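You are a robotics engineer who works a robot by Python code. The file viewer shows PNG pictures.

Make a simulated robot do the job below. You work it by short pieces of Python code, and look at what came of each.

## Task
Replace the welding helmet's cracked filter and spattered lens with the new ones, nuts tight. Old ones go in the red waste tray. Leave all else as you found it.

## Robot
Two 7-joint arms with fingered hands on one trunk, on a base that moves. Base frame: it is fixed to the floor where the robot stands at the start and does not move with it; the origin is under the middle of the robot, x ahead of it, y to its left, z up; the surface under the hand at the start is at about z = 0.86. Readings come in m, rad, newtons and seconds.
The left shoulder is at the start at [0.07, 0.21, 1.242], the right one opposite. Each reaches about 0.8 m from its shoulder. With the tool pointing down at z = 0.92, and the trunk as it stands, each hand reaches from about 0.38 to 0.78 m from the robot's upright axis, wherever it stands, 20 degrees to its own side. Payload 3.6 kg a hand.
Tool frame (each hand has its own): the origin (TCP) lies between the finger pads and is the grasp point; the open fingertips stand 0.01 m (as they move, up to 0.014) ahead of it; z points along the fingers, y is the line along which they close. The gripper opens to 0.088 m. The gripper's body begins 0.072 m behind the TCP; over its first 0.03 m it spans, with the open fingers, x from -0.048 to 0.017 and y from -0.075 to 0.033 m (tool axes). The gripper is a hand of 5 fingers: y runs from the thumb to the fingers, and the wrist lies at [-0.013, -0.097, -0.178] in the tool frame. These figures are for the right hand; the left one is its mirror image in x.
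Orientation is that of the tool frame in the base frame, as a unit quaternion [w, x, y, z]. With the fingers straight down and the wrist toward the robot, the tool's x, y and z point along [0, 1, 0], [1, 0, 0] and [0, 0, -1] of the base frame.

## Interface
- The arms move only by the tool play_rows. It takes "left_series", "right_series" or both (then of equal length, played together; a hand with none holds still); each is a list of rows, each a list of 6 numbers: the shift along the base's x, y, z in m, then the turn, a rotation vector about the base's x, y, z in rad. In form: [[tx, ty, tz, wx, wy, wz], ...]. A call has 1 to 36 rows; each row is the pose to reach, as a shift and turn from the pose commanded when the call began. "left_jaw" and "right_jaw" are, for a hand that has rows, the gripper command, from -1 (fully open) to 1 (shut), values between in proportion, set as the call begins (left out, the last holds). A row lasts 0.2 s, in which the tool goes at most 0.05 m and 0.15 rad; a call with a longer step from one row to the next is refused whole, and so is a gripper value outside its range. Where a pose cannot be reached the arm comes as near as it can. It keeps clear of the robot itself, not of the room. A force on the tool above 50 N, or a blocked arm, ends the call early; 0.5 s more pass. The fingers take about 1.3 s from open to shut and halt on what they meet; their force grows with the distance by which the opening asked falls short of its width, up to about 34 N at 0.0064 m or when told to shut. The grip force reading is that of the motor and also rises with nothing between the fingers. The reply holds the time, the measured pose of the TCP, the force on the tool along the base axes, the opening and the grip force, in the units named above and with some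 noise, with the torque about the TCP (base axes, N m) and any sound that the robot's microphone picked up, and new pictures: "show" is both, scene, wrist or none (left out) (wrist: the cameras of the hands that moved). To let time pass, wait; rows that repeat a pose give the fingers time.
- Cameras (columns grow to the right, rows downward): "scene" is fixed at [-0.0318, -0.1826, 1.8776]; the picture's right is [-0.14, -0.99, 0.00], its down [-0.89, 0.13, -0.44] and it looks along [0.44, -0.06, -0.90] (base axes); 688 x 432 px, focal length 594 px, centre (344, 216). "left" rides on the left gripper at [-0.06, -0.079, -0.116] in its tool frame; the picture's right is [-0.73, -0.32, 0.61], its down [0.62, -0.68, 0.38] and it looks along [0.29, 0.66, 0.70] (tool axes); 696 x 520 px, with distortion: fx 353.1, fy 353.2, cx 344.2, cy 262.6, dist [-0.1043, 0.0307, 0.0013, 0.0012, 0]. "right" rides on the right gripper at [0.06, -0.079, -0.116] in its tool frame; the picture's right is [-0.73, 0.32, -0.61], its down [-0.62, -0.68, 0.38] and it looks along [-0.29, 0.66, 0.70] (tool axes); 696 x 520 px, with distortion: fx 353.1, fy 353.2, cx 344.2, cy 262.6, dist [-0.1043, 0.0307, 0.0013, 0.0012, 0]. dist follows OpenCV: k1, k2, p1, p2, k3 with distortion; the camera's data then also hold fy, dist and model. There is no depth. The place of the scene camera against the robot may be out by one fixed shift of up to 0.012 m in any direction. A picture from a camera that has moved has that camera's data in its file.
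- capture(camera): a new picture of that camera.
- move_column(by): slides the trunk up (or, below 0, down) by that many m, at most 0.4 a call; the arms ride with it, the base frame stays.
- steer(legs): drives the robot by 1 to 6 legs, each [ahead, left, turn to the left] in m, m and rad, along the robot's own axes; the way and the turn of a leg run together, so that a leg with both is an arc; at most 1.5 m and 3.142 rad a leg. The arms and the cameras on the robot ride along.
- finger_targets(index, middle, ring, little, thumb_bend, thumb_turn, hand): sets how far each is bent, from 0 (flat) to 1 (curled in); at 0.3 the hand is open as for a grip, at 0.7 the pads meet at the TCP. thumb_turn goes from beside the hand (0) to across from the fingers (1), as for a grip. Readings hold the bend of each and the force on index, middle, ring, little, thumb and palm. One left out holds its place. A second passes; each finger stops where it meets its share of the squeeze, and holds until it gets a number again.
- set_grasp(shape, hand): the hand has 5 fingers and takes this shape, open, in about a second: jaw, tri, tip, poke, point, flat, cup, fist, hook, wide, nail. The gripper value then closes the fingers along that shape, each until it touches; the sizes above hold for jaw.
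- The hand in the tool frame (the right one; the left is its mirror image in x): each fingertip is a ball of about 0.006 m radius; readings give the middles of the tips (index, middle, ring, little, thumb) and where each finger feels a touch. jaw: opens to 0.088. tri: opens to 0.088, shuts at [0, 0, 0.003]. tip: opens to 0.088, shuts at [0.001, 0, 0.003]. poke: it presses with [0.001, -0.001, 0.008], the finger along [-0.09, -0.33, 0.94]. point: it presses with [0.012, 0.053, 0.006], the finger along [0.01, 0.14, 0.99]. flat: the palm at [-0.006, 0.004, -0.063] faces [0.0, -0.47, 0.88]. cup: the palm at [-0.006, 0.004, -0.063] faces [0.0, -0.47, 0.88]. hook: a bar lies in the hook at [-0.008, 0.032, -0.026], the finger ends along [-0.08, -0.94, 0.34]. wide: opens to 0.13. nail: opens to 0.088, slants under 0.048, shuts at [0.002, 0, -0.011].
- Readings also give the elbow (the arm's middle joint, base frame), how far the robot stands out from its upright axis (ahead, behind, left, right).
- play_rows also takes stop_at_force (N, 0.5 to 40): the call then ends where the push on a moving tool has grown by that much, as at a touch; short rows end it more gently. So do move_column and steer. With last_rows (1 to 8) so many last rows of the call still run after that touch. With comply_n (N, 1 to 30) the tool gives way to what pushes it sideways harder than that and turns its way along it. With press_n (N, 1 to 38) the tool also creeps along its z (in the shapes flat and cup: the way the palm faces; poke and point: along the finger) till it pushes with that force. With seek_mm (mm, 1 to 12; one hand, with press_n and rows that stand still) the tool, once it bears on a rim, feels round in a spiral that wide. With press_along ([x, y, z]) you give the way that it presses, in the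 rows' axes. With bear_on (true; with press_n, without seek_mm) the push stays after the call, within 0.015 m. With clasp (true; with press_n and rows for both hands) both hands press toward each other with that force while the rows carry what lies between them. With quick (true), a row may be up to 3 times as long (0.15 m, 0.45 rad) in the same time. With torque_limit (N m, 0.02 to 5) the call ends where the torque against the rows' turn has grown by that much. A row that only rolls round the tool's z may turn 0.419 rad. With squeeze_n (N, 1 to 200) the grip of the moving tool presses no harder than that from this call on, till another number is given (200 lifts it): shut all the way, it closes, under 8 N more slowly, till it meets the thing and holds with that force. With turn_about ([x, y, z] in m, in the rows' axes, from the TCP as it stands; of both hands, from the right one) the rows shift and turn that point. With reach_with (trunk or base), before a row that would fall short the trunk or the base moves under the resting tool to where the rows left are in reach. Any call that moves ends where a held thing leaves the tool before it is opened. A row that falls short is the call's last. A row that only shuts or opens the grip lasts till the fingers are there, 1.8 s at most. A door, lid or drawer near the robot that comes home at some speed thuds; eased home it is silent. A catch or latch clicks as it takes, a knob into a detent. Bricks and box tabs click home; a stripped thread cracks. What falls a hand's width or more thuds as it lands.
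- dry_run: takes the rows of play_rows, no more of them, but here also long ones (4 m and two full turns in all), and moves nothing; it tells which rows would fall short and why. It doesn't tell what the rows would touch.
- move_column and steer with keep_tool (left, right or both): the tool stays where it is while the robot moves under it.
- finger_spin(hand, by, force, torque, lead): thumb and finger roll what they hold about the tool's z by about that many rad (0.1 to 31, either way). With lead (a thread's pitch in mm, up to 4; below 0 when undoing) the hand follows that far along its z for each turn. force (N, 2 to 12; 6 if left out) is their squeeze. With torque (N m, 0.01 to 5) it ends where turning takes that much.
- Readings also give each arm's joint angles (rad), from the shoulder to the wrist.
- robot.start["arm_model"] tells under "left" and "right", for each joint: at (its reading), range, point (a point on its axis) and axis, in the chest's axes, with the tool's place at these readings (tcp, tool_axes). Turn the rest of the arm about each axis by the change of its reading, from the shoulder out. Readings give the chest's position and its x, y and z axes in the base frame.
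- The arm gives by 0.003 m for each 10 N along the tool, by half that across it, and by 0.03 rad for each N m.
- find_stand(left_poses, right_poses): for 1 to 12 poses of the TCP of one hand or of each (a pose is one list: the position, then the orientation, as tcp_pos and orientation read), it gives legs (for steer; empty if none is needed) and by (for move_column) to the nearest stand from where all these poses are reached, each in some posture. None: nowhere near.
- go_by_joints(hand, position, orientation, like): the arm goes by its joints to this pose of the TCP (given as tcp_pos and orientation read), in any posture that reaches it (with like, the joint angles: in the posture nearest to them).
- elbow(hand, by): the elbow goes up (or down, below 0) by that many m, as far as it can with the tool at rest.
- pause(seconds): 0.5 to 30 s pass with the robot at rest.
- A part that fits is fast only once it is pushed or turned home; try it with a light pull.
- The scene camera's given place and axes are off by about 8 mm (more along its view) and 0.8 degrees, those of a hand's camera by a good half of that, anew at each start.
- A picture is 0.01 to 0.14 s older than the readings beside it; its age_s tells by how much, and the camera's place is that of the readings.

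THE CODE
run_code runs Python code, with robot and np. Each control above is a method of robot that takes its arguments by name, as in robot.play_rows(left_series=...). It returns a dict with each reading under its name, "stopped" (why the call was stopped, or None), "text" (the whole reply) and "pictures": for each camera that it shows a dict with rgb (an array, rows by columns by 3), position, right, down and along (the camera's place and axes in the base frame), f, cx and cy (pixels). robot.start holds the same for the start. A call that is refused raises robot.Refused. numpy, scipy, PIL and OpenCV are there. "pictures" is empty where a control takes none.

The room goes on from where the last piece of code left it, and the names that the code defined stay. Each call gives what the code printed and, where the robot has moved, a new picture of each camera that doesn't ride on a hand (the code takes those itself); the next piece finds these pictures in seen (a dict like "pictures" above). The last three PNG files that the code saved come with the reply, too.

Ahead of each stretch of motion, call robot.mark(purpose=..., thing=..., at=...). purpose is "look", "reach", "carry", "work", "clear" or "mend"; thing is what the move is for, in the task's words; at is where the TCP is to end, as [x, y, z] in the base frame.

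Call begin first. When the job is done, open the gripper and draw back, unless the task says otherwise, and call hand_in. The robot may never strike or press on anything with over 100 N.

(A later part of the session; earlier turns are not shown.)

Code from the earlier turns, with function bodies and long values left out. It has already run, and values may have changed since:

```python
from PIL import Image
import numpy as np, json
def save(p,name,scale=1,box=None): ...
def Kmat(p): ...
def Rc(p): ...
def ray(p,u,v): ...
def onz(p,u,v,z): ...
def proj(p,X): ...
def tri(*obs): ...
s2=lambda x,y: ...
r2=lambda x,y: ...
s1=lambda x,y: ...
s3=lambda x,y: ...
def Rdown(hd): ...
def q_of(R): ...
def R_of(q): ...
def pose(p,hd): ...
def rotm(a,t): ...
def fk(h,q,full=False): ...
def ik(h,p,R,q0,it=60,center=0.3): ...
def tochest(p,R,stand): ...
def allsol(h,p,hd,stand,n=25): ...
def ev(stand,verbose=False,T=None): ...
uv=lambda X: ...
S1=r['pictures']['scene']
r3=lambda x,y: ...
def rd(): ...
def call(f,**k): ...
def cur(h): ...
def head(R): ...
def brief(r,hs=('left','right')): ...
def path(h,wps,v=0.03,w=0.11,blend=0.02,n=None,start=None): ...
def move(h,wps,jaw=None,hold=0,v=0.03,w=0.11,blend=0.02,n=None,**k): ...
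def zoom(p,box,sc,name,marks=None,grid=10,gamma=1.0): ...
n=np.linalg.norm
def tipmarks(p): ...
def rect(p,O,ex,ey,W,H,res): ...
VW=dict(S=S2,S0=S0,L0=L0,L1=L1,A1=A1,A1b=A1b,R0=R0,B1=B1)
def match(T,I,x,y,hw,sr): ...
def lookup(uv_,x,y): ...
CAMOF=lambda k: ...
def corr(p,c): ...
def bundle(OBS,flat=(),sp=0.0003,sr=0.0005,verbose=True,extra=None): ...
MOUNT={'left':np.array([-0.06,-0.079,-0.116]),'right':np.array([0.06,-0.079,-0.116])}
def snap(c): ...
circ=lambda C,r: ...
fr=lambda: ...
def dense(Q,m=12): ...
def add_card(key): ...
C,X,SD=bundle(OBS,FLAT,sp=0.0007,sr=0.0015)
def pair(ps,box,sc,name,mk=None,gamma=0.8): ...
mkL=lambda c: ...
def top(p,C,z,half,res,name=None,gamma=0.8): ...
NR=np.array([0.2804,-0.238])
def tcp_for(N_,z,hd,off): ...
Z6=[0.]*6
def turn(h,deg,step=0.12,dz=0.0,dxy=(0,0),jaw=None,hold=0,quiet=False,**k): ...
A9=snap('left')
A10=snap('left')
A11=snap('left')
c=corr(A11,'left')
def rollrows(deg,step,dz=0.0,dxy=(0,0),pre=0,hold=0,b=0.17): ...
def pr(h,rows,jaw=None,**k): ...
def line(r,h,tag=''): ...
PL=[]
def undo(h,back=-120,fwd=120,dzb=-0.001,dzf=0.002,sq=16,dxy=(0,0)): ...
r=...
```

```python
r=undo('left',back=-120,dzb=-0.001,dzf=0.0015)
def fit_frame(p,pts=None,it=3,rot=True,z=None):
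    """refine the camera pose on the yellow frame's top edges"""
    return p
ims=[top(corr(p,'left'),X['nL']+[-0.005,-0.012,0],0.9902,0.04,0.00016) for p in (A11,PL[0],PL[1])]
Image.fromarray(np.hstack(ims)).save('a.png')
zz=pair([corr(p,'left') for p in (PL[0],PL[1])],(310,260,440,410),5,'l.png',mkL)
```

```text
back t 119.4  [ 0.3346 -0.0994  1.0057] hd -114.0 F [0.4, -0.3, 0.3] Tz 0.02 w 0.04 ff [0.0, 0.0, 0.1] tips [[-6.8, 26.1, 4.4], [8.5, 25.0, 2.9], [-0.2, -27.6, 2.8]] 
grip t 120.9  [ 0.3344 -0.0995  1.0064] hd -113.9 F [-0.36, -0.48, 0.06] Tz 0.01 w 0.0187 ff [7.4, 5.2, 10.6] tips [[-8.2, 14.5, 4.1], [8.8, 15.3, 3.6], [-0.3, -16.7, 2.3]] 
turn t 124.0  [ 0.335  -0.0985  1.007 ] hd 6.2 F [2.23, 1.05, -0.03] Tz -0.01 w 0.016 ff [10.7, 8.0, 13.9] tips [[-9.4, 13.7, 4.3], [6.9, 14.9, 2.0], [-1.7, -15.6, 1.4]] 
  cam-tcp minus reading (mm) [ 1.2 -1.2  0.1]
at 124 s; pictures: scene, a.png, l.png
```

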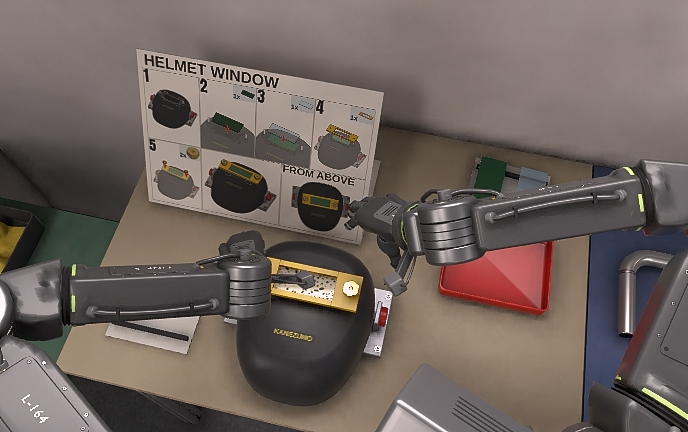

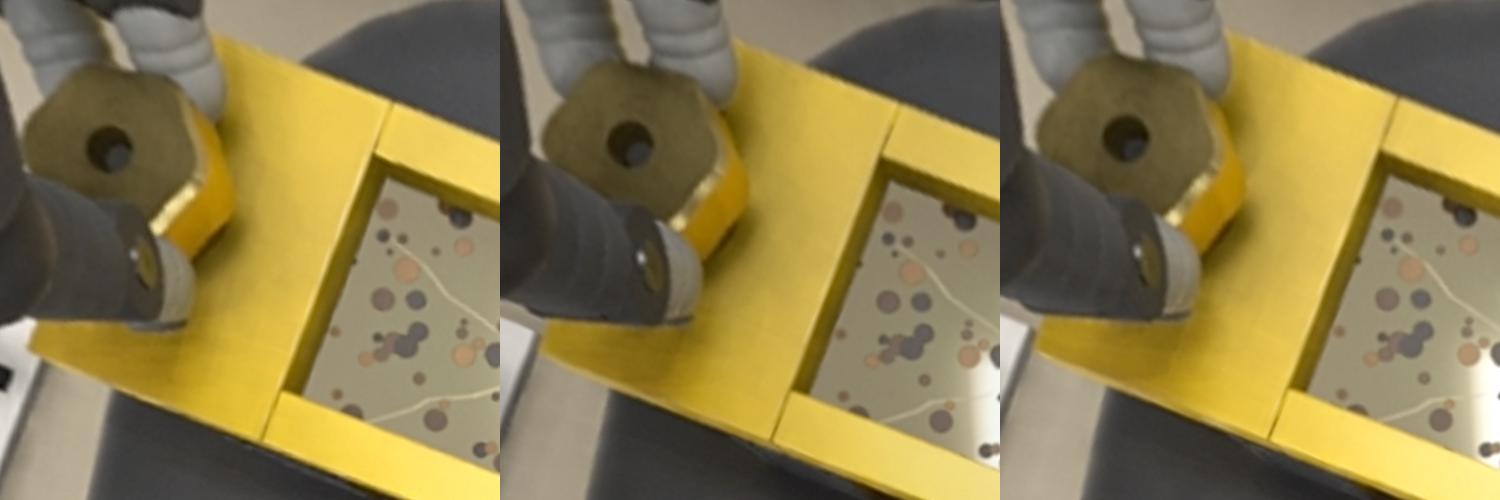

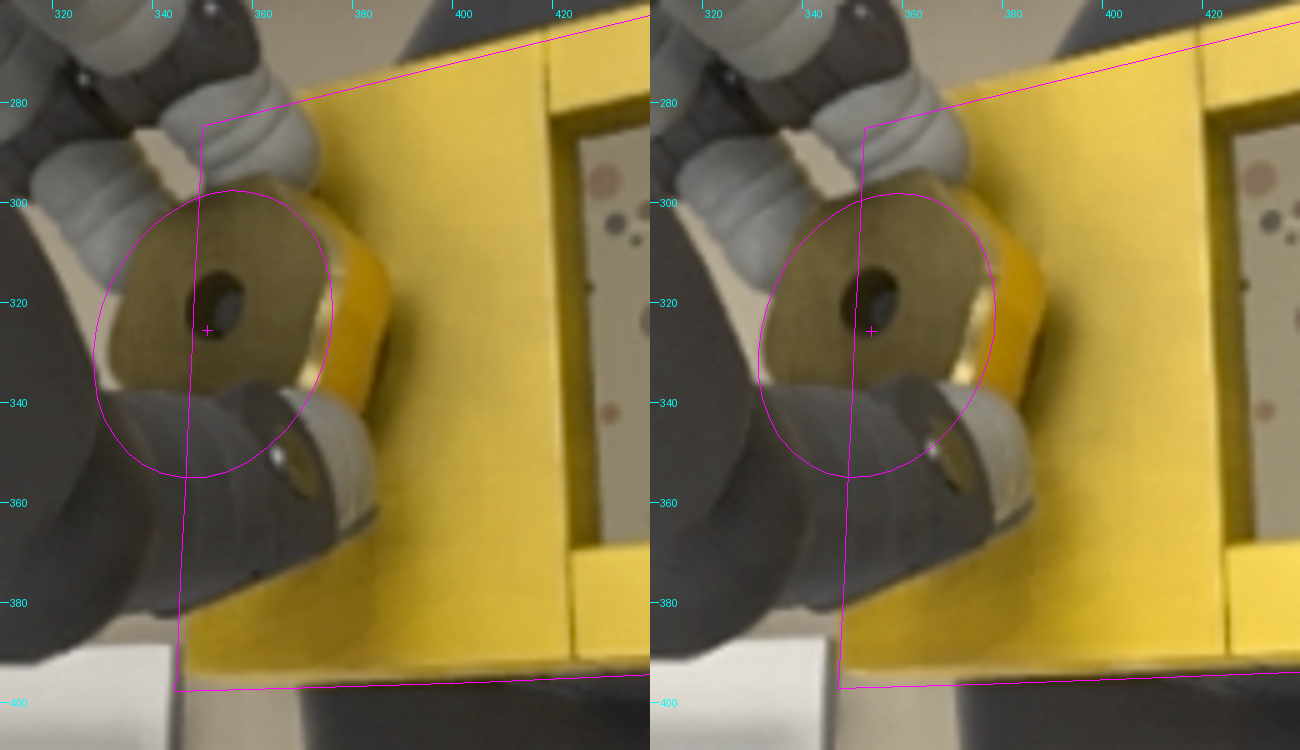

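```python
r=pr('left',[[0,0,0.001,0,0,0]]+[[0,0,0.002,0,0,0]]*3);line(r,'left','pull')
PL.append(snap('left'))
zz=pair([corr(p,'left') for p in (PL[-2],PL[-1])],(310,260,440,410),5,'l.png',mkL)
```

```text
pull t 124.9  [ 0.3339 -0.0982  1.0078] hd 6.2 F [3.41, -0.85, -3.78] Tz -0.07 w 0.0159 ff [12.6, 8.1, 13.8] tips [[-6.6, 14.4, 4.3], [6.9, 14.9, 2.0], [-1.7, -15.6, 1.4]] 
  cam-tcp minus reading (mm) [ 0.7 -1.1 -0.7]
at 125 s; pictures: scene, l.png
```

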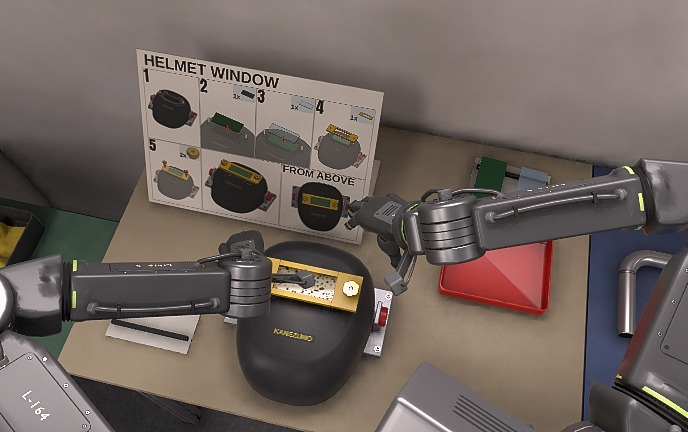

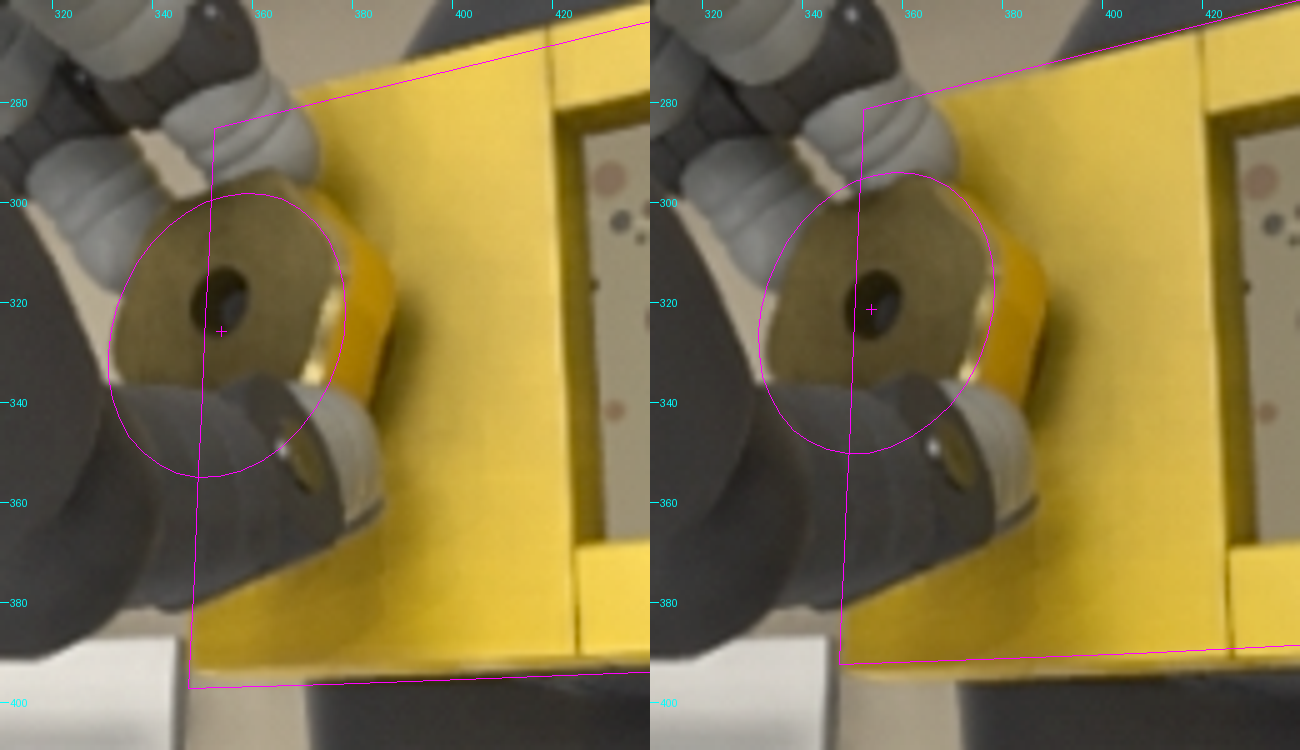

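```python
def undo(h,back=-120,fwd=120,dzb=-0.0027,dzf=0.003,sq=16,dxy=(0,0),v=False):
    r=pr(h,rollrows(back,0.27,dz=dzb,dxy=dxy,pre=1),jaw=0.1)
    if v:line(r,h,'back')
    if r['stopped']:line(r,h,'back');return r
    r=pr(h,[Z6],jaw=1,squeeze_n=sq);line(r,h,'grip')
    r=pr(h,rollrows(fwd,0.25,dz=dzf,hold=2),torque_limit=0.5);line(r,h,'turn')
    PL.append(snap_q(h));return r
def snap_q(c):
    p=robot.capture(camera=c)['pictures'][c]
    p['tcp'],p['Rt']=cur(c);p['tips']=np.array(rd()[c+'_fingertips']);p['tcpc']=p['position']-p['Rt']@MOUNT[c]
    return p
NS=3
for i in range(6):
    r=undo('left',dzb=-0.004 if i==0 else -0.0027);NS+=1
    if r['stopped'] or r['left_mean force'][2]>-1.2 or r['left_gripper_width']<0.01:break
print(NS)
zz=pair([corr(p,'left') for p in (PL[2],PL[-1])],(310,260,440,410),5,'l.png',mkL)
```

```text
grip t 130.6  [ 0.3319 -0.0988  1.0037] hd -113.9 F [-0.07, -0.04, 0.37] Tz -0.02 w 0.0181 ff [4.8, 5.9, 10.9] tips [[-8.1, 13.8, 2.6], [7.7, 14.9, 3.6], [-0.4, -17.3, 2.2]] 
turn t 133.4  [ 0.3337 -0.0987  1.0063] hd 6.0 F [2.51, -1.51, -5.64] Tz -0.04 w 0.017 ff [9.7, 8.8, 13.9] tips [[-7.7, 14.4, 2.6], [6.1, 14.6, 3.6], [-0.6, -16.2, 2.4]] 
grip t 140.4  [ 0.3331 -0.0994  1.0056] hd -114.1 F [-0.06, 0.26, 0.16] Tz 0.02 w 0.0177 ff [7.7, 8.0, 15.4] tips [[-6.8, 12.2, 2.1], [7.1, 14.6, 2.8], [0.7, -17.4, 1.9]] 
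turn t 143.3  [ 0.3336 -0.1001  1.007 ] hd 6.2 F [0.04, -1.98, -4.04] Tz -0.02 w 0.0173 ff [8.4, 7.3, 13.8] tips [[-6.4, 13.0, 4.4], [7.3, 14.8, 3.4], [-0.1, -15.6, 1.9]] 
grip t 149.0  [ 0.3349 -0.0996  1.0059] hd -113.8 F [-0.55, -1.11, -0.06] Tz -0.01 w 0.0166 ff [8.0, 8.1, 14.0] tips [[-8.0, 13.0, 3.0], [7.5, 14.8, 4.1], [-0.1, -15.8, 2.1]] 
turn t 151.8  [ 0.3346 -0.0987  1.0078] hd 6.1 F [1.55, -1.8, -6.08] Tz -0.03 w 0.0154 ff [11.0, 8.4, 13.9] tips [[-7.2, 13.6, 4.5], [6.6, 13.6, 3.8], [-2.2, -16.4, 2.2]] 
grip t 158.0  [ 0.3335 -0.1     1.006 ] hd -113.7 F [-0.57, -0.25, 0.08] Tz 0.05 w 0.0211 ff [5.0, 5.9, 9.8] tips [[-7.7, 13.5, 2.8], [6.9, 15.4, 2.5], [-0.1, -17.2, 1.5]] 
turn t 160.8  [ 0.3347 -0.1003  1.0075] hd 5.9 F [-0.28, -1.1, -4.25] Tz 0.0 w 0.0188 ff [8.0, 7.3, 13.1] tips [[-6.8, 13.8, 2.7], [8.1, 15.2, 2.5], [-1.0, -15.8, 2.1]] 
grip t 167.4  [ 0.335  -0.1     1.0066] hd -113.8 F [0.19, 0.09, 0.14] Tz 0.02 w 0.018 ff [7.3, 8.2, 14.3] tips [[-7.5, 13.8, 3.3], [7.7, 14.4, 3.1], [0.4, -16.9, 2.0]] 
turn t 170.3  [ 0.3334 -0.1     1.0082] hd 6.0 F [-0.02, 1.97, -4.22] Tz -0.05 w 0.0176 ff [7.1, 7.2, 13.9] tips [[-7.7, 14.9, 2.6], [7.7, 14.4, 3.1], [0.3, -16.4, 2.3]] 
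grip t 176.0  [ 0.3333 -0.0992  1.0075] hd -114.0 F [-0.19, -0.02, 0.08] Tz -0.01 w 0.0178 ff [8.1, 7.5, 15.4] tips [[-7.6, 14.4, 2.5], [7.5, 14.3, 3.0], [0.1, -17.4, 1.6]] 
turn t 178.8  [ 0.3343 -0.1004  1.008 ] hd 5.8 F [2.45, 0.07, -4.53] Tz -0.01 w 0.0149 ff [10.0, 7.3, 14.2] tips [[-8.5, 14.3, 4.4], [7.9, 14.6, 2.7], [-0.6, -16.9, 2.5]] 
9
at 179 s; pictures: scene, l.png
```

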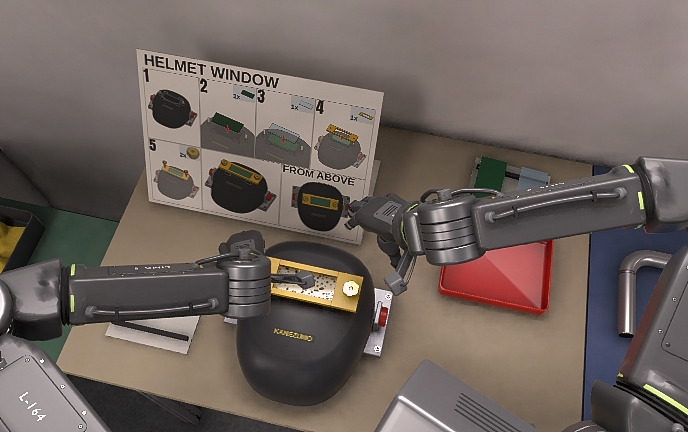

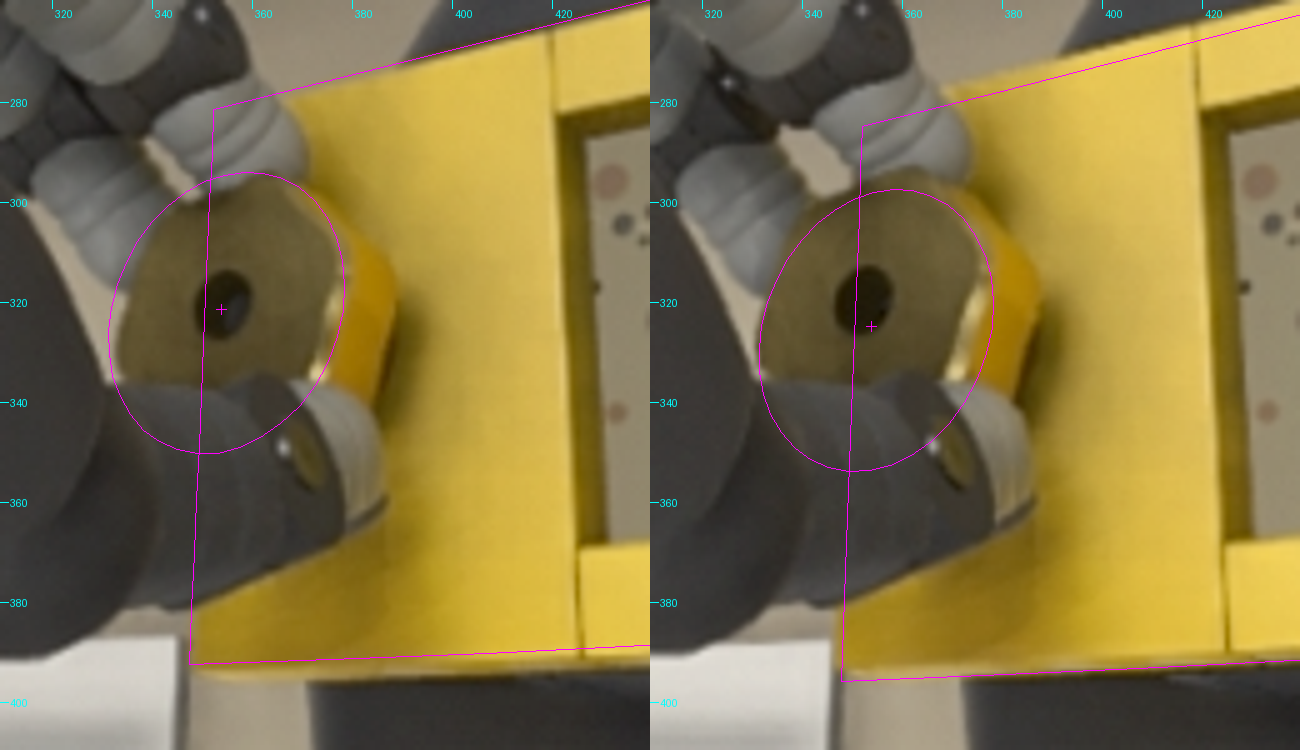

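```python
robot.mark(purpose='reach',thing='right nut',at=[0.2804,-0.238,1.005])
r=call(robot.set_grasp,shape='tri',hand='right')
def both(Lr,Rr,lj=None,rj=None,**k):
    m=max(len(Lr),len(Rr));Lr=Lr+[Lr[-1]]*(m-len(Lr));Rr=Rr+[Rr[-1]]*(m-len(Rr))
    if lj is not None:k['left_jaw']=float(lj)
    if rj is not None:k['right_jaw']=float(rj)
    return call(robot.play_rows,left_series=Lr,right_series=Rr,**k)
Lr=rollrows(-120,0.27,dz=-0.0027,pre=1)
Rr=path('right',[((*NR,1.05),10),((*NR,1.022),10)],n=len(Lr)+1,blend=0.02,start=(np.array([0.305,-0.275,1.10]),Rdown(35)))
d=robot.dry_run(left_series=Lr+[Lr[-1]],right_series=Rr);print(d['text'])
r=both(Lr,Rr+[Rr[-1]],0.1,0.1);line(r,'left');line(r,'right')
B2=snap('right');VW['B2']=B2
c=corr(B2,'right')
mkR=lambda c:[proj(c,circ(X['nR'],0.0133)),proj(c,X['nR']),proj(c,dense(fr()))]
zb2=zoom(c,(230,240,400,420),6,'r.png',mkR(c)+tipmarks(c),grid=20,gamma=0.8)
```

```text
every row is in reach
left fingertips at the last pose, as now bent (base frame): [[0.321, -0.109, 1.003], [0.335, -0.116, 1.004], [0.355, -0.104, 1.061], [0.364, -0.107, 1.066], [0.34, -0.085, 1.004]]
right fingertips at the last pose, as now bent (base frame): [[0.327, -0.222, 1.02], [0.331, -0.236, 1.019], [0.277, -0.26, 1.064], [0.278, -0.27, 1.07], [0.231, -0.246, 1.021]]
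 t 183.2  [ 0.3334 -0.0987  1.0058] hd -114.1 F [-0.8, -0.8, 0.2] Tz -0.02 w 0.0403 ff [0.1, 0.1, 0.0] tips [[-6.9, 26.9, 2.6], [7.4, 25.8, 3.8], [-0.2, -26.4, 2.1]] 
 t 183.2  [ 0.2798 -0.236   1.0221] hd 10.2 F [0.2, 0.0, -0.4] Tz 0.01 w 0.0401 ff [0.0, 0.0, 0.0] tips [[7.7, 25.9, 3.1], [-7.6, 26.2, 2.2], [0.0, -26.6, 2.1]] 
  cam-tcp minus reading (mm) [ 1.8 -0.4  0.9]
at 183 s; pictures: scene, r.png
```

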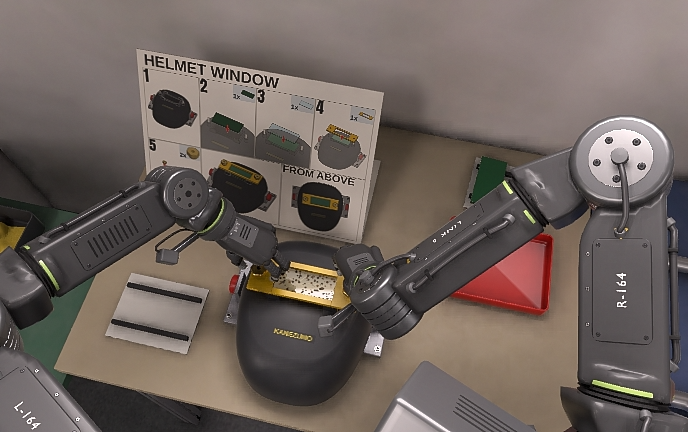

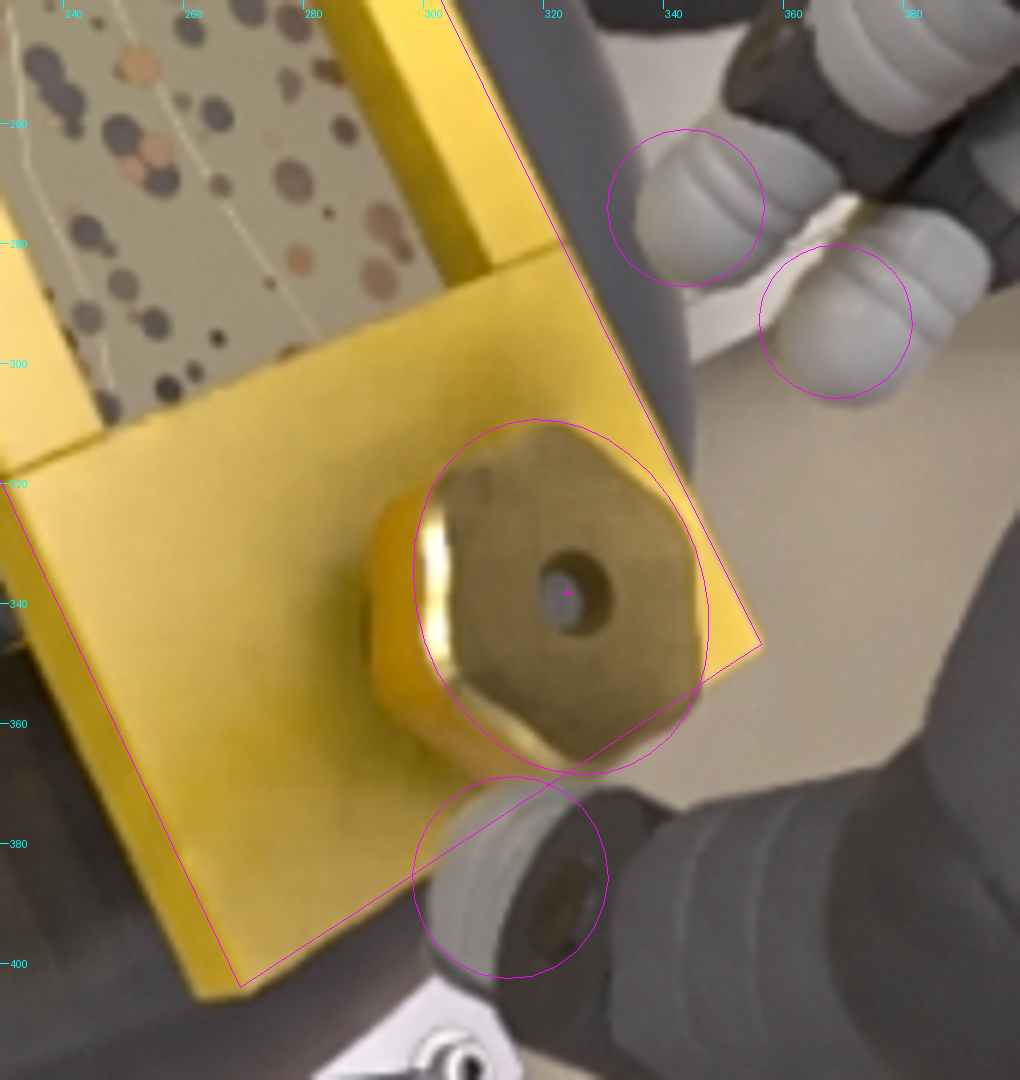

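```python
p,R=cur('right')
r=move('right',[(p+[-0.0003,-0.002,-0.008],None),(p+[-0.0003,-0.002,-0.018],None)],v=0.008,blend=0.003,hold=1)
robot.mark(purpose='work',thing='both nuts',at=[0.2804,-0.238,1.005])
r=both([Z6],[Z6],1,1,squeeze_n=32);line(r,'left','grip');line(r,'right','grip')
r=both(rollrows(40,0.08,dz=0.0005,hold=1),rollrows(40,0.08,hold=1),torque_limit=0.7);line(r,'left','turn');line(r,'right','turn')
B3=snap('right')
Image.fromarray(np.hstack([top(corr(p,'right'),X['nR'],1.0064,0.025,0.0001) for p in (B2,B3)])).save('a.png')
```

```text
t 184.4 stopped: None {}
  right [ 0.2799 -0.2386  1.0049] hd 10.2 z [ 0.  0. -1.] F [0.6, 0.1, 0.4] T [0.0, 0.02, 0.0] w 0.0401 g 0.0 ff [0.0, 0.0, 0.1, 0.0, 0.0, 0.0] q [ 1.92  0.32 -2.14  2.33  0.83 -1.24  2.05]
grip t 186.5  [ 0.3327 -0.0989  1.0059] hd -114.1 F [0.11, 0.51, -0.09] Tz 0.02 w 0.0155 ff [13.8, 17.1, 28.3] tips [[-7.1, 12.8, 2.9], [2.8, 15.8, 3.0], [-0.4, -15.4, 1.5]] 
grip t 186.5  [ 0.2804 -0.2399  1.0047] hd 10.1 F [1.03, -1.13, -0.12] Tz -0.09 w 0.0148 ff [12.4, 14.9, 24.8] tips [[15.0, 12.7, 1.5], [-4.1, 14.4, 3.1], [-4.8, -12.0, 1.1]] 
turn t 190.5  [ 0.3418 -0.0975  1.0051] hd -73.7 F [18.4, 6.8, -0.2] Tz -0.02 w 0.012 ff [17.5, 5.3, 30.0] tips [[-5.4, 15.2, 2.3], [7.7, 6.0, -0.3], [5.5, -9.6, -0.1]] 
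turn t 190.5  [ 0.2818 -0.2402  1.0024] hd 50.1 F [0.7, -5.7, -0.6] Tz 0.05 w 0.0137 ff [20.9, 10.4, 29.9] tips [[8.0, 16.8, 2.6], [-12.3, 7.4, 1.2], [-4.5, -12.7, 1.0]] 
  cam-tcp minus reading (mm) [0.7 1.  1.6]
at 191 s; pictures: scene, a.png
```

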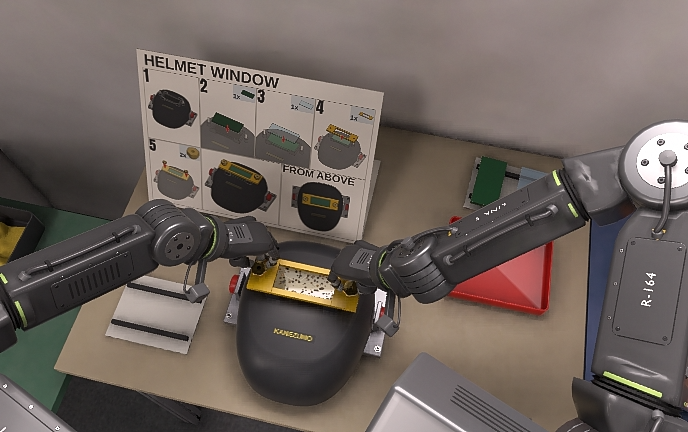

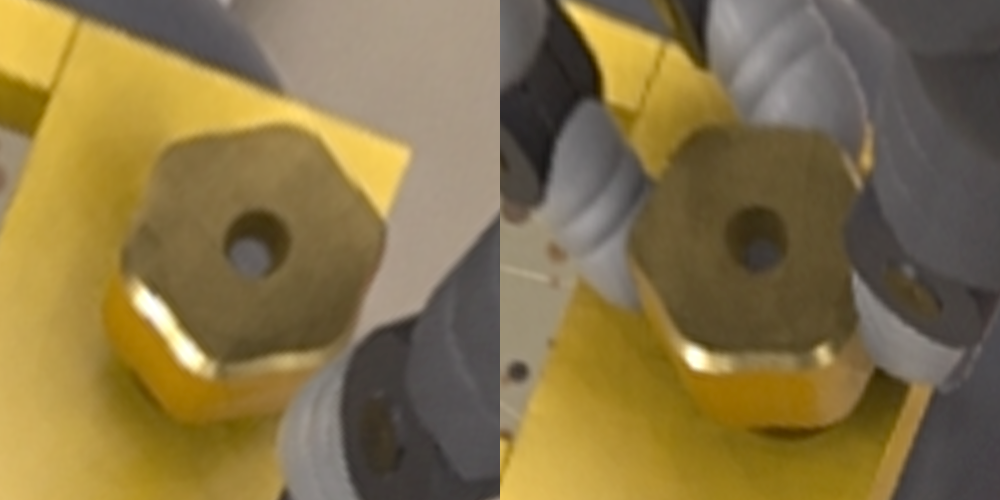

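```python
r=both([Z6]*2,[Z6]*2,0.1,0.1);line(r,'left','open');line(r,'right','open')
A12=snap('left');B4=snap('right')
Image.fromarray(np.hstack([top(corr(A12,'left'),X['nL'],1.0087,0.025,0.0001),top(corr(B4,'right'),X['nR'],1.0065,0.025,0.0001)])).save('a.png')
```

```text
open t 193.5  [ 0.3352 -0.0998  1.0058] hd -73.9 F [3.52, -1.0, 0.72] Tz 0.01 w 0.0403 ff [0.1, 0.1, 0.0] tips [[-6.9, 26.1, 2.4], [7.5, 25.9, 2.7], [-0.3, -26.8, 1.7]] 
open t 193.5  [ 0.2796 -0.239   1.0048] hd 50.1 F [0.95, -0.81, -0.35] Tz -0.02 w 0.04 ff [0.1, 0.0, 0.0] tips [[7.5, 26.5, 3.0], [-6.9, 26.8, 2.7], [0.0, -26.9, 2.9]] 
  cam-tcp minus reading (mm) [-0.3 -0.1  1.2]
  cam-tcp minus reading (mm) [1.  2.4 0.1]
at 193 s; pictures: scene, a.png
```

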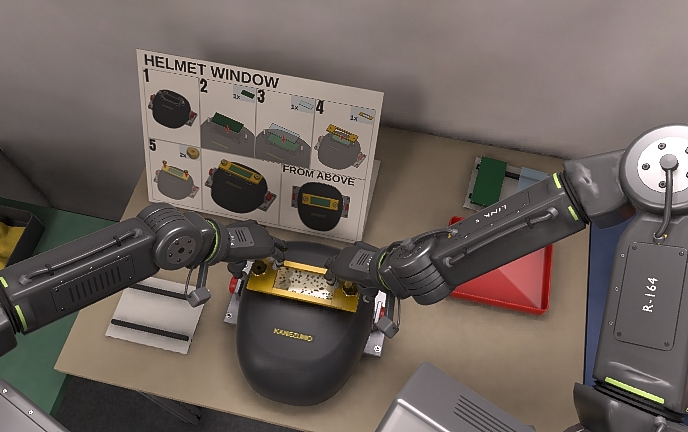

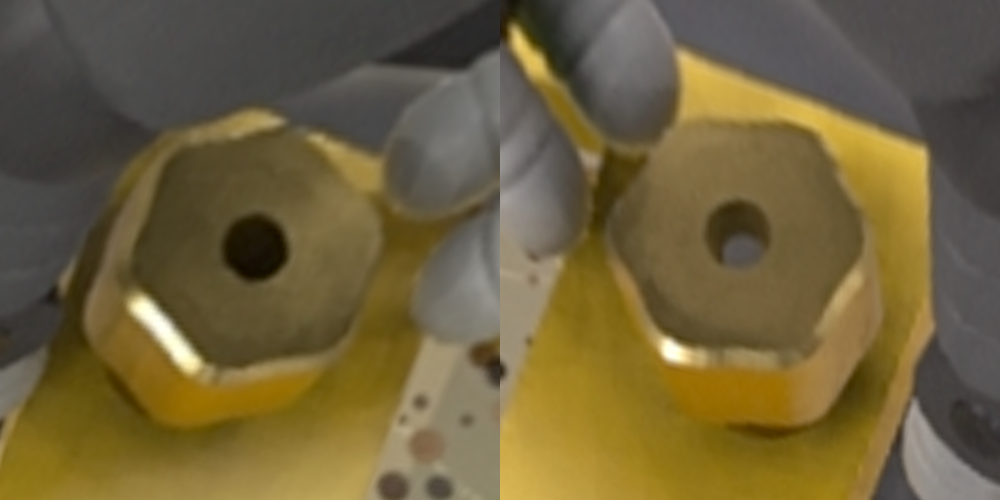

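```python
LOG=[]
def short(r,h):
    t=np.array(r[h+'_fingertips'])*1000
    return '%s %s hd%.0f F%s Tz%.2f w%.1f x[%.0f %.0f %.0f] y[%.0f %.0f %.0f]'%(h[0],(np.array(r[h+'_tcp_pos'])*1000).round(1),head(R_of(r[h+'_orientation'])),np.round(r.get(h+'_mean force') or r[h+'_force'],1),r[h+'_wrist_torque'][2],r[h+'_gripper_width']*1000,*t[[0,1,4],0],*t[[0,1,4],1])
def play(rows,jaws=None,**k):
    m=max(len(v) for v in rows.values())
    for h,v in rows.items():
        k[h+'_series']=v+[v[-1]]*(m-len(v))
        if jaws is not None:
            j=jaws[h] if isinstance(jaws,dict) else jaws
            if j is not None:k[h+'_jaw']=float(j)
    return call(robot.play_rows,**k)
def show(r,hs,tag):
    print(tag,r['time'],r['stopped'] or '',' | '.join(short(r,h) for h in hs),*[(k,r[k]) for k in r if 'sound' in k or 'hear' in k])
def undo2(hs,back={},fwd={},dzb={},dxy={},sq=13,pre=1,dzf=0.003):
    r=play({h:rollrows(back.get(h,-120),0.27,dz=dzb.get(h,-0.00273),dxy=dxy.get(h,(0,0)),pre=pre) for h in hs},0.1)
    if r['stopped']:show(r,hs,'back');return r
    r=play({h:[Z6] for h in hs},1,squeeze_n=sq);show(r,hs,'grip')
    r=play({h:rollrows(fwd.get(h,120),0.25,dz=dzf,hold=2) for h in hs},torque_limit=0.5);show(r,hs,'turn')
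    for h in hs:STK[h]+=fwd.get(h,120)
    return r
STK={'left':9*120+60,'right':50}
HS=('left','right')
d=robot.dry_run(left_series=rollrows(83,0.2)+[rollrows(83,0.2)[-1]]*0,right_series=[list(np.array(x)*79/83) for x in rollrows(83,0.2)]);print(d['text'])
r=undo2(HS,back={'left':-37,'right':-51},fwd={'left':120,'right':128},dzb={'left':0.0003,'right':0},dxy={'right':(0,0.0005)},pre=0)
A13=snap('left');B5=snap('right')
Image.fromarray(np.hstack([top(corr(A13,'left'),X['nL'],1.009,0.025,0.0001),top(corr(B5,'right'),X['nR'],1.0068,0.025,0.0001)])).save('a.png')
```

```text
every row is in reach
left fingertips at the last pose, as now bent (base frame): [[0.361, -0.102, 1.004], [0.359, -0.088, 1.005], [0.325, -0.08, 1.055], [0.322, -0.071, 1.06], [0.308, -0.103, 1.006]]
right fingertips at the last pose, as now bent (base frame): [[0.258, -0.224, 1.001], [0.269, -0.215, 1.001], [0.3, -0.231, 1.051], [0.308, -0.226, 1.056], [0.297, -0.261, 1.001]]
grip 196.8  l [ 334.7  -98.7 1007.5] hd-111 F[-0.1  0.5  0. ] Tz0.04 w20.4 x[-7 8 -1] y[15 15 -17] | r [ 280.3 -237.4 1004.5] hd-1 F[ 0.4 -0.6  0.2] Tz0.00 w20.1 x[8 -8 -1] y[16 15 -16]
turn 200.0  l [ 334.3  -98.7 1010.3] hd9 F[ 0.4 -2.  -1.2] Tz-0.02 w19.4 x[-7 8 -1] y[15 16 -16] | r [ 281.7 -239.5 1006.9] hd127 F[ 1.9  3.8 -3.8] Tz-0.05 w18.3 x[8 -7 -2] y[16 16 -16]
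  cam-tcp minus reading (mm) [ 1.6 -1.2 -0.5]
  cam-tcp minus reading (mm) [-0.   2.3 -0.1]
at 200 s; pictures: scene, a.png
```

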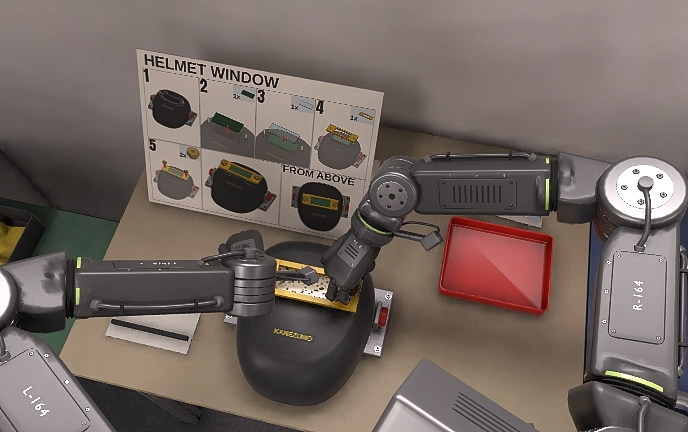

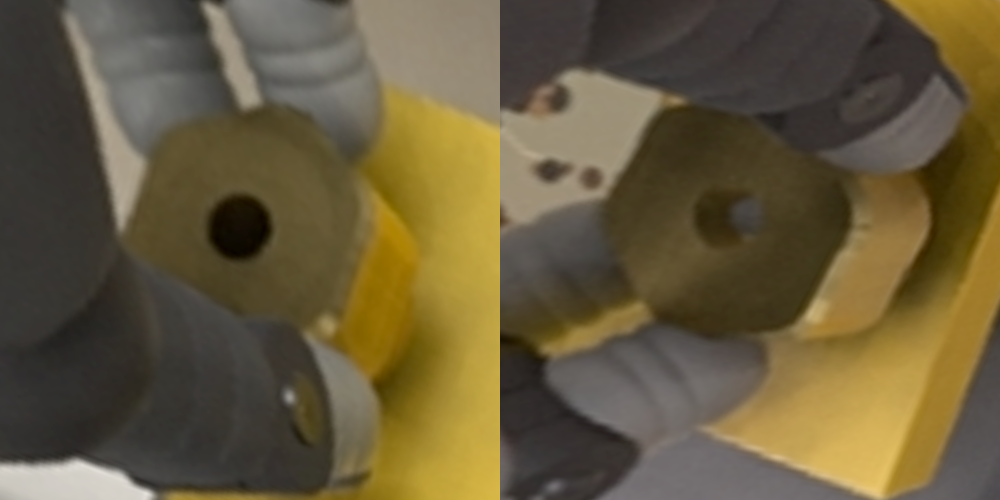

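```python
def pulltest(h):
    r=play({h:[[0,0,0.001,0,0,0]]+[[0,0,0.002,0,0,0]]*3});show(r,(h,),'pull')
    return r[h+'_mean force'][2]>-2.0
def run_undo(hs,N,extra):
    for i in range(N):
        r=undo2(hs,dzb={h:-0.00273-extra.get(h,0) for h in hs});extra={}
        if r['stopped'] or any(r[h+'_gripper_width']<0.012 or n(r[h+'_mean force'][:2])>8 for h in hs):print('CHECK');return {}
        fz={h:r[h+'_mean force'][2] for h in hs}
        for h in hs:
            if fz[h]>-1.5:
                if pulltest(h):print('FREE?',h);return {}
                extra[h]=0.002
    return extra
free=pulltest('left');print(free)
if not free: EX=run_undo(HS,5,{'left':0.0025})
print(STK)
A13=snap('left');B5=snap('right')
zz=pair([corr(p,'left') for p in (PL[-1],A13)],(310,260,440,410),5,'l.png',mkL)
```

```text
pull 201.4  l [ 334.2  -99.4 1011.7] hd9 F[ 0.4 -0.8 -0.4] Tz0.01 w21.1 x[-7 7 -1] y[15 17 -18]
True
{'left': 1260, 'right': 178}
  cam-tcp minus reading (mm) [ 2.1 -0.3  0.7]
  cam-tcp minus reading (mm) [-0.4  2.3 -0. ]
at 201 s; pictures: scene, l.png
```

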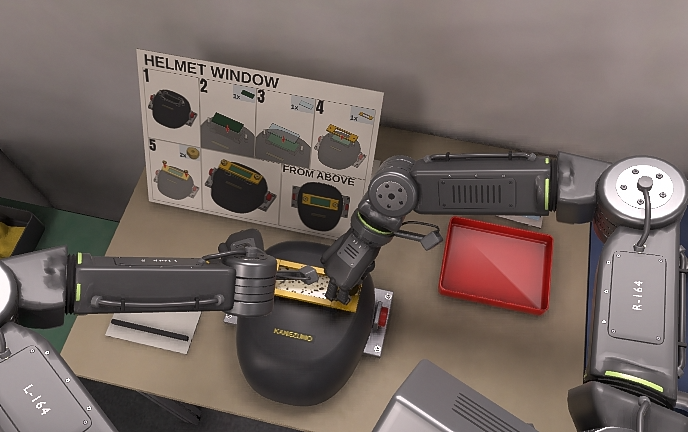

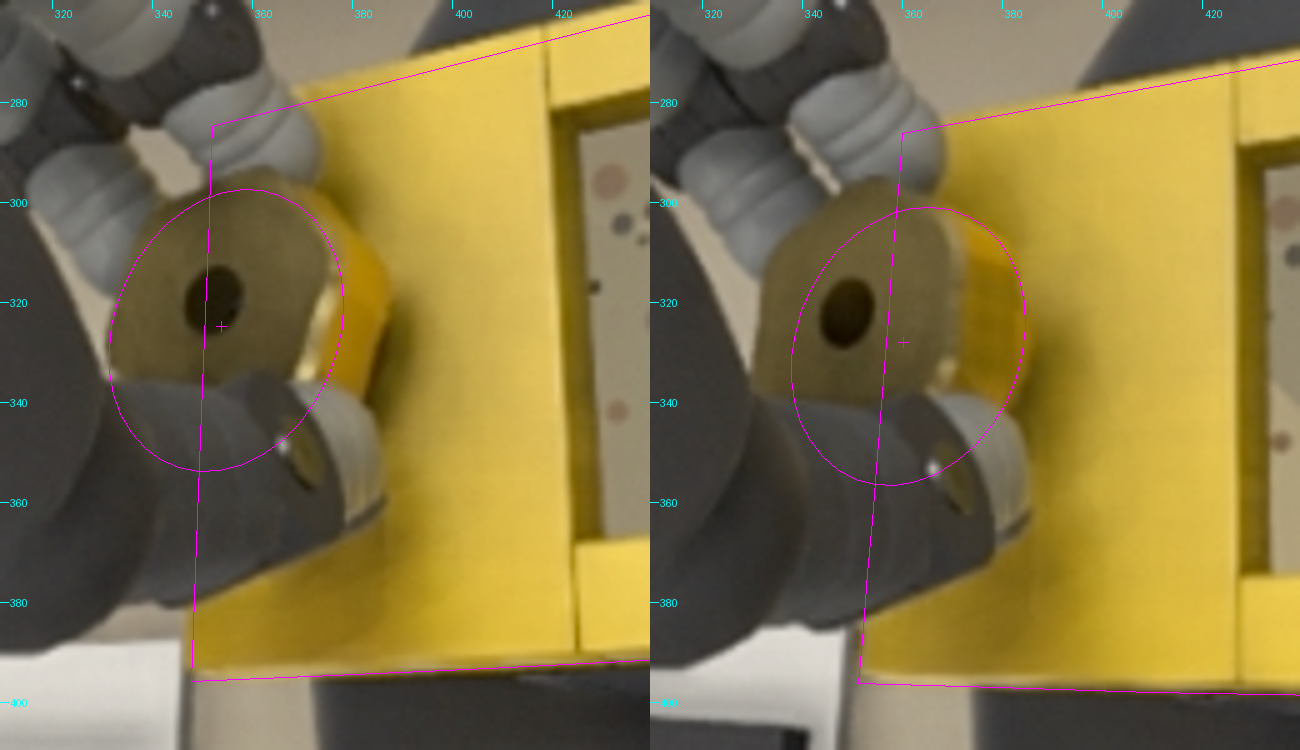

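```python
robot.mark(purpose='carry',thing='left nut',at=[0.42,0.03,0.875])
r=play({'left':[[0,0,z,0,0,0] for z in (0.003,0.007,0.012,0.018,0.025,0.032,0.036)]},stop_at_force=6);show(r,('left',),'lift')
A14=snap('left');VW['A14']=A14
c=corr(A14,'left')
za14=zoom(c,(300,260,470,420),6,'l.png',mkL(c),grid=20,gamma=0.8)
```

```text
lift 203.7  l [ 335.3  -99.8 1050.3] hd9 F[ 0.4  0.4 -0.8] Tz0.01 w20.7 x[-7 8 -1] y[14 16 -16]
  cam-tcp minus reading (mm) [-0.3  0.8 -0.6]
at 204 s; pictures: scene, l.png
```

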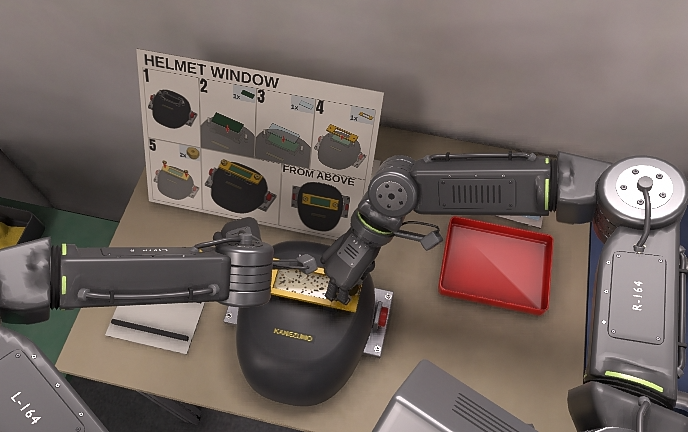

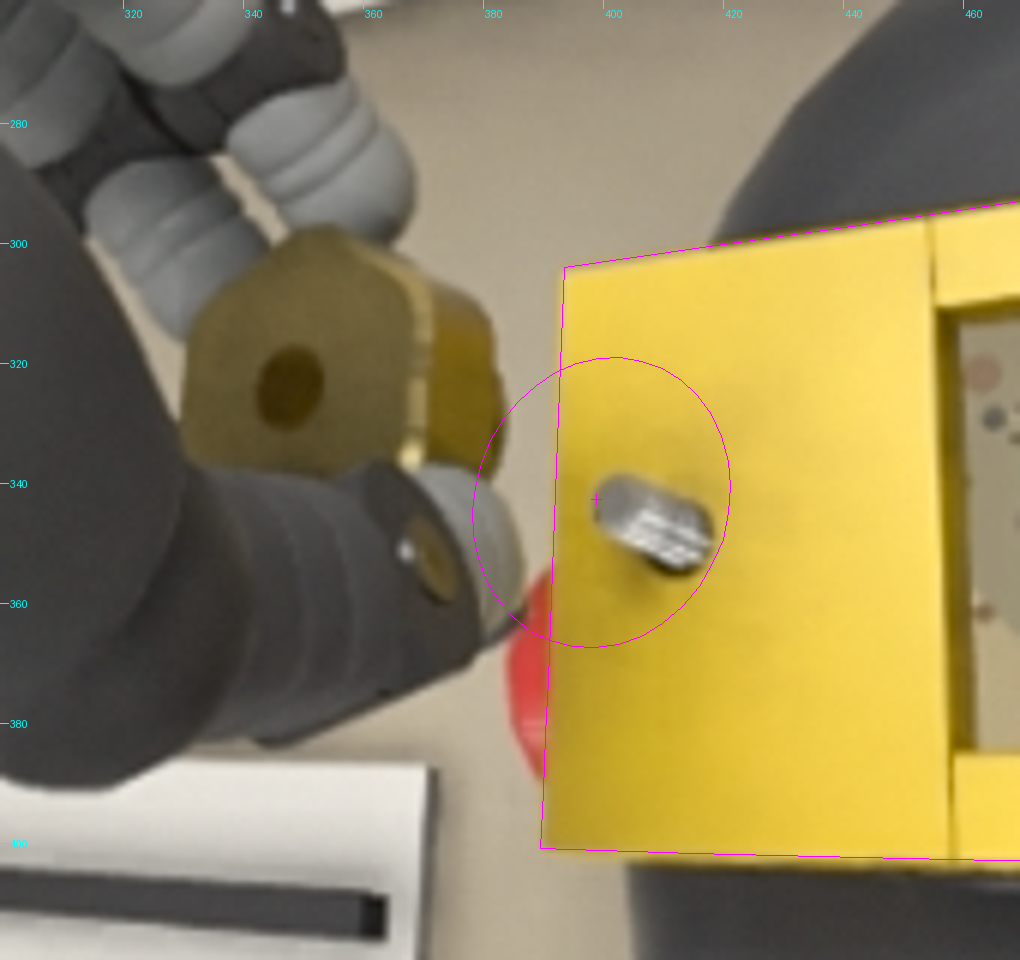

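```python
PKL=np.array([0.42,0.025])
print(proj(corr(S1,'scene'),[[*PKL,0.861]]))
r=move('left',[((0.40,0.02,1.04),-30),((*PKL,0.96),-45),((*PKL,0.892),-45)],v=0.035,w=0.12,blend=0.03,hold=1)
A15=snap('left');VW['A15']=A15;save(A15,'l.png',1.5)
```

```text
[[197.7647 264.5145]]
t 206.9 stopped: None {}
  left [0.4201 0.0248 0.8918] hd -44.8 z [ 0.002 -0.004 -1.   ] F [0.0, 0.4, 0.7] T [0.01, 0.03, 0.03] w 0.018 g 9.6 ff [3.4, 5.3, 0.0, 0.0, 8.0, 0.1] q [ 1.51  0.99 -2.07  1.61  1.73 -0.38 -0.32]
  cam-tcp minus reading (mm) [ 0.3 -0.5 -0.2]
at 207 s; pictures: scene, l.png
```

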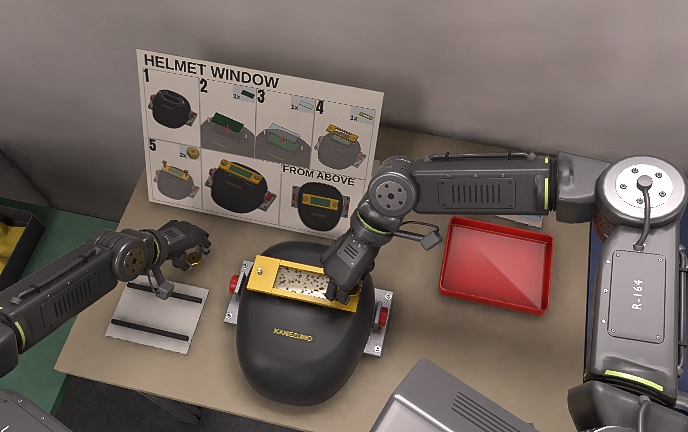

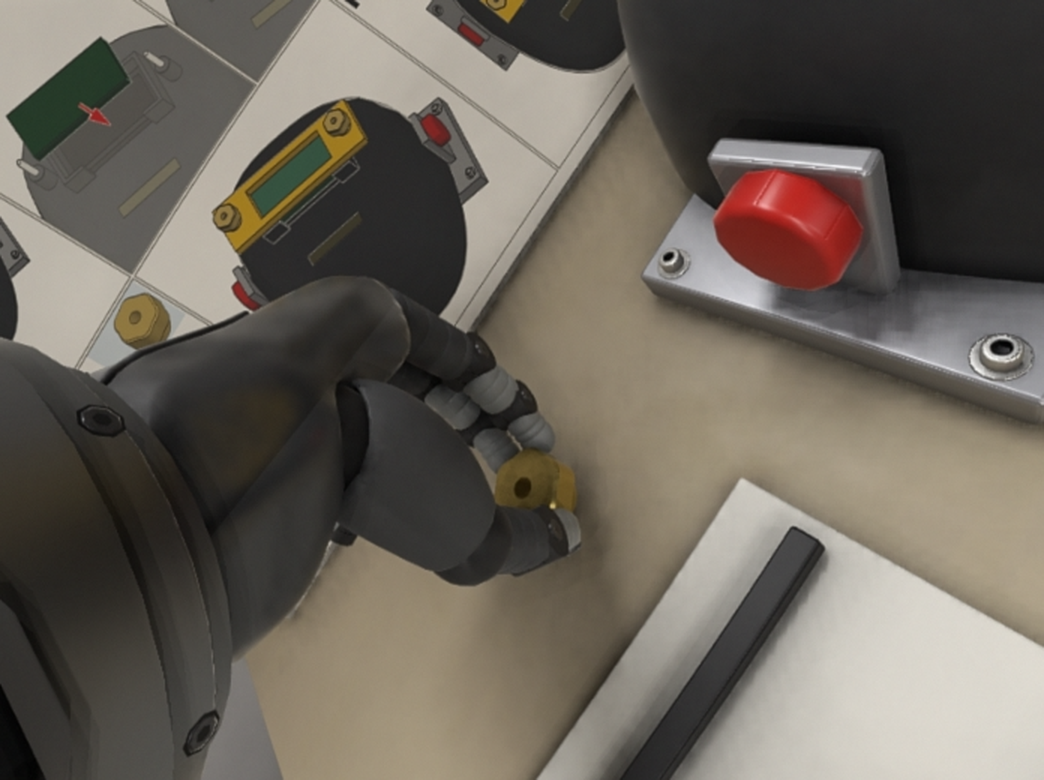

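```python
r=play({'left':[[0,0,-z,0,0,0] for z in (0.005,0.009,0.012,0.014,0.016,0.018,0.020,0.022,0.024)]},stop_at_force=2.0);show(r,('left',),'down')
A16=snap('left')
zoom(corr(A16,'left'),(290,240,450,420),5,'l.png',grid=20,gamma=0.8)
zoom(A15,(0,10,260,200),5,'a.png',grid=20,gamma=0.7)
```

```text
down 209.0 stopped in row 8 (left hand): the force on the tool changed by as much as was asked; the commanded pose now lies on the row's line, as far along as the tool got l [419.6  25.7 875.3] hd-45 F[ 0.1 -0.3  0.7] Tz-0.03 w19.1 x[-7 8 -0] y[14 16 -16]
  cam-tcp minus reading (mm) [ 1.6 -1.4 -0.9]
at 209 s; pictures: scene, l.png, a.png
```

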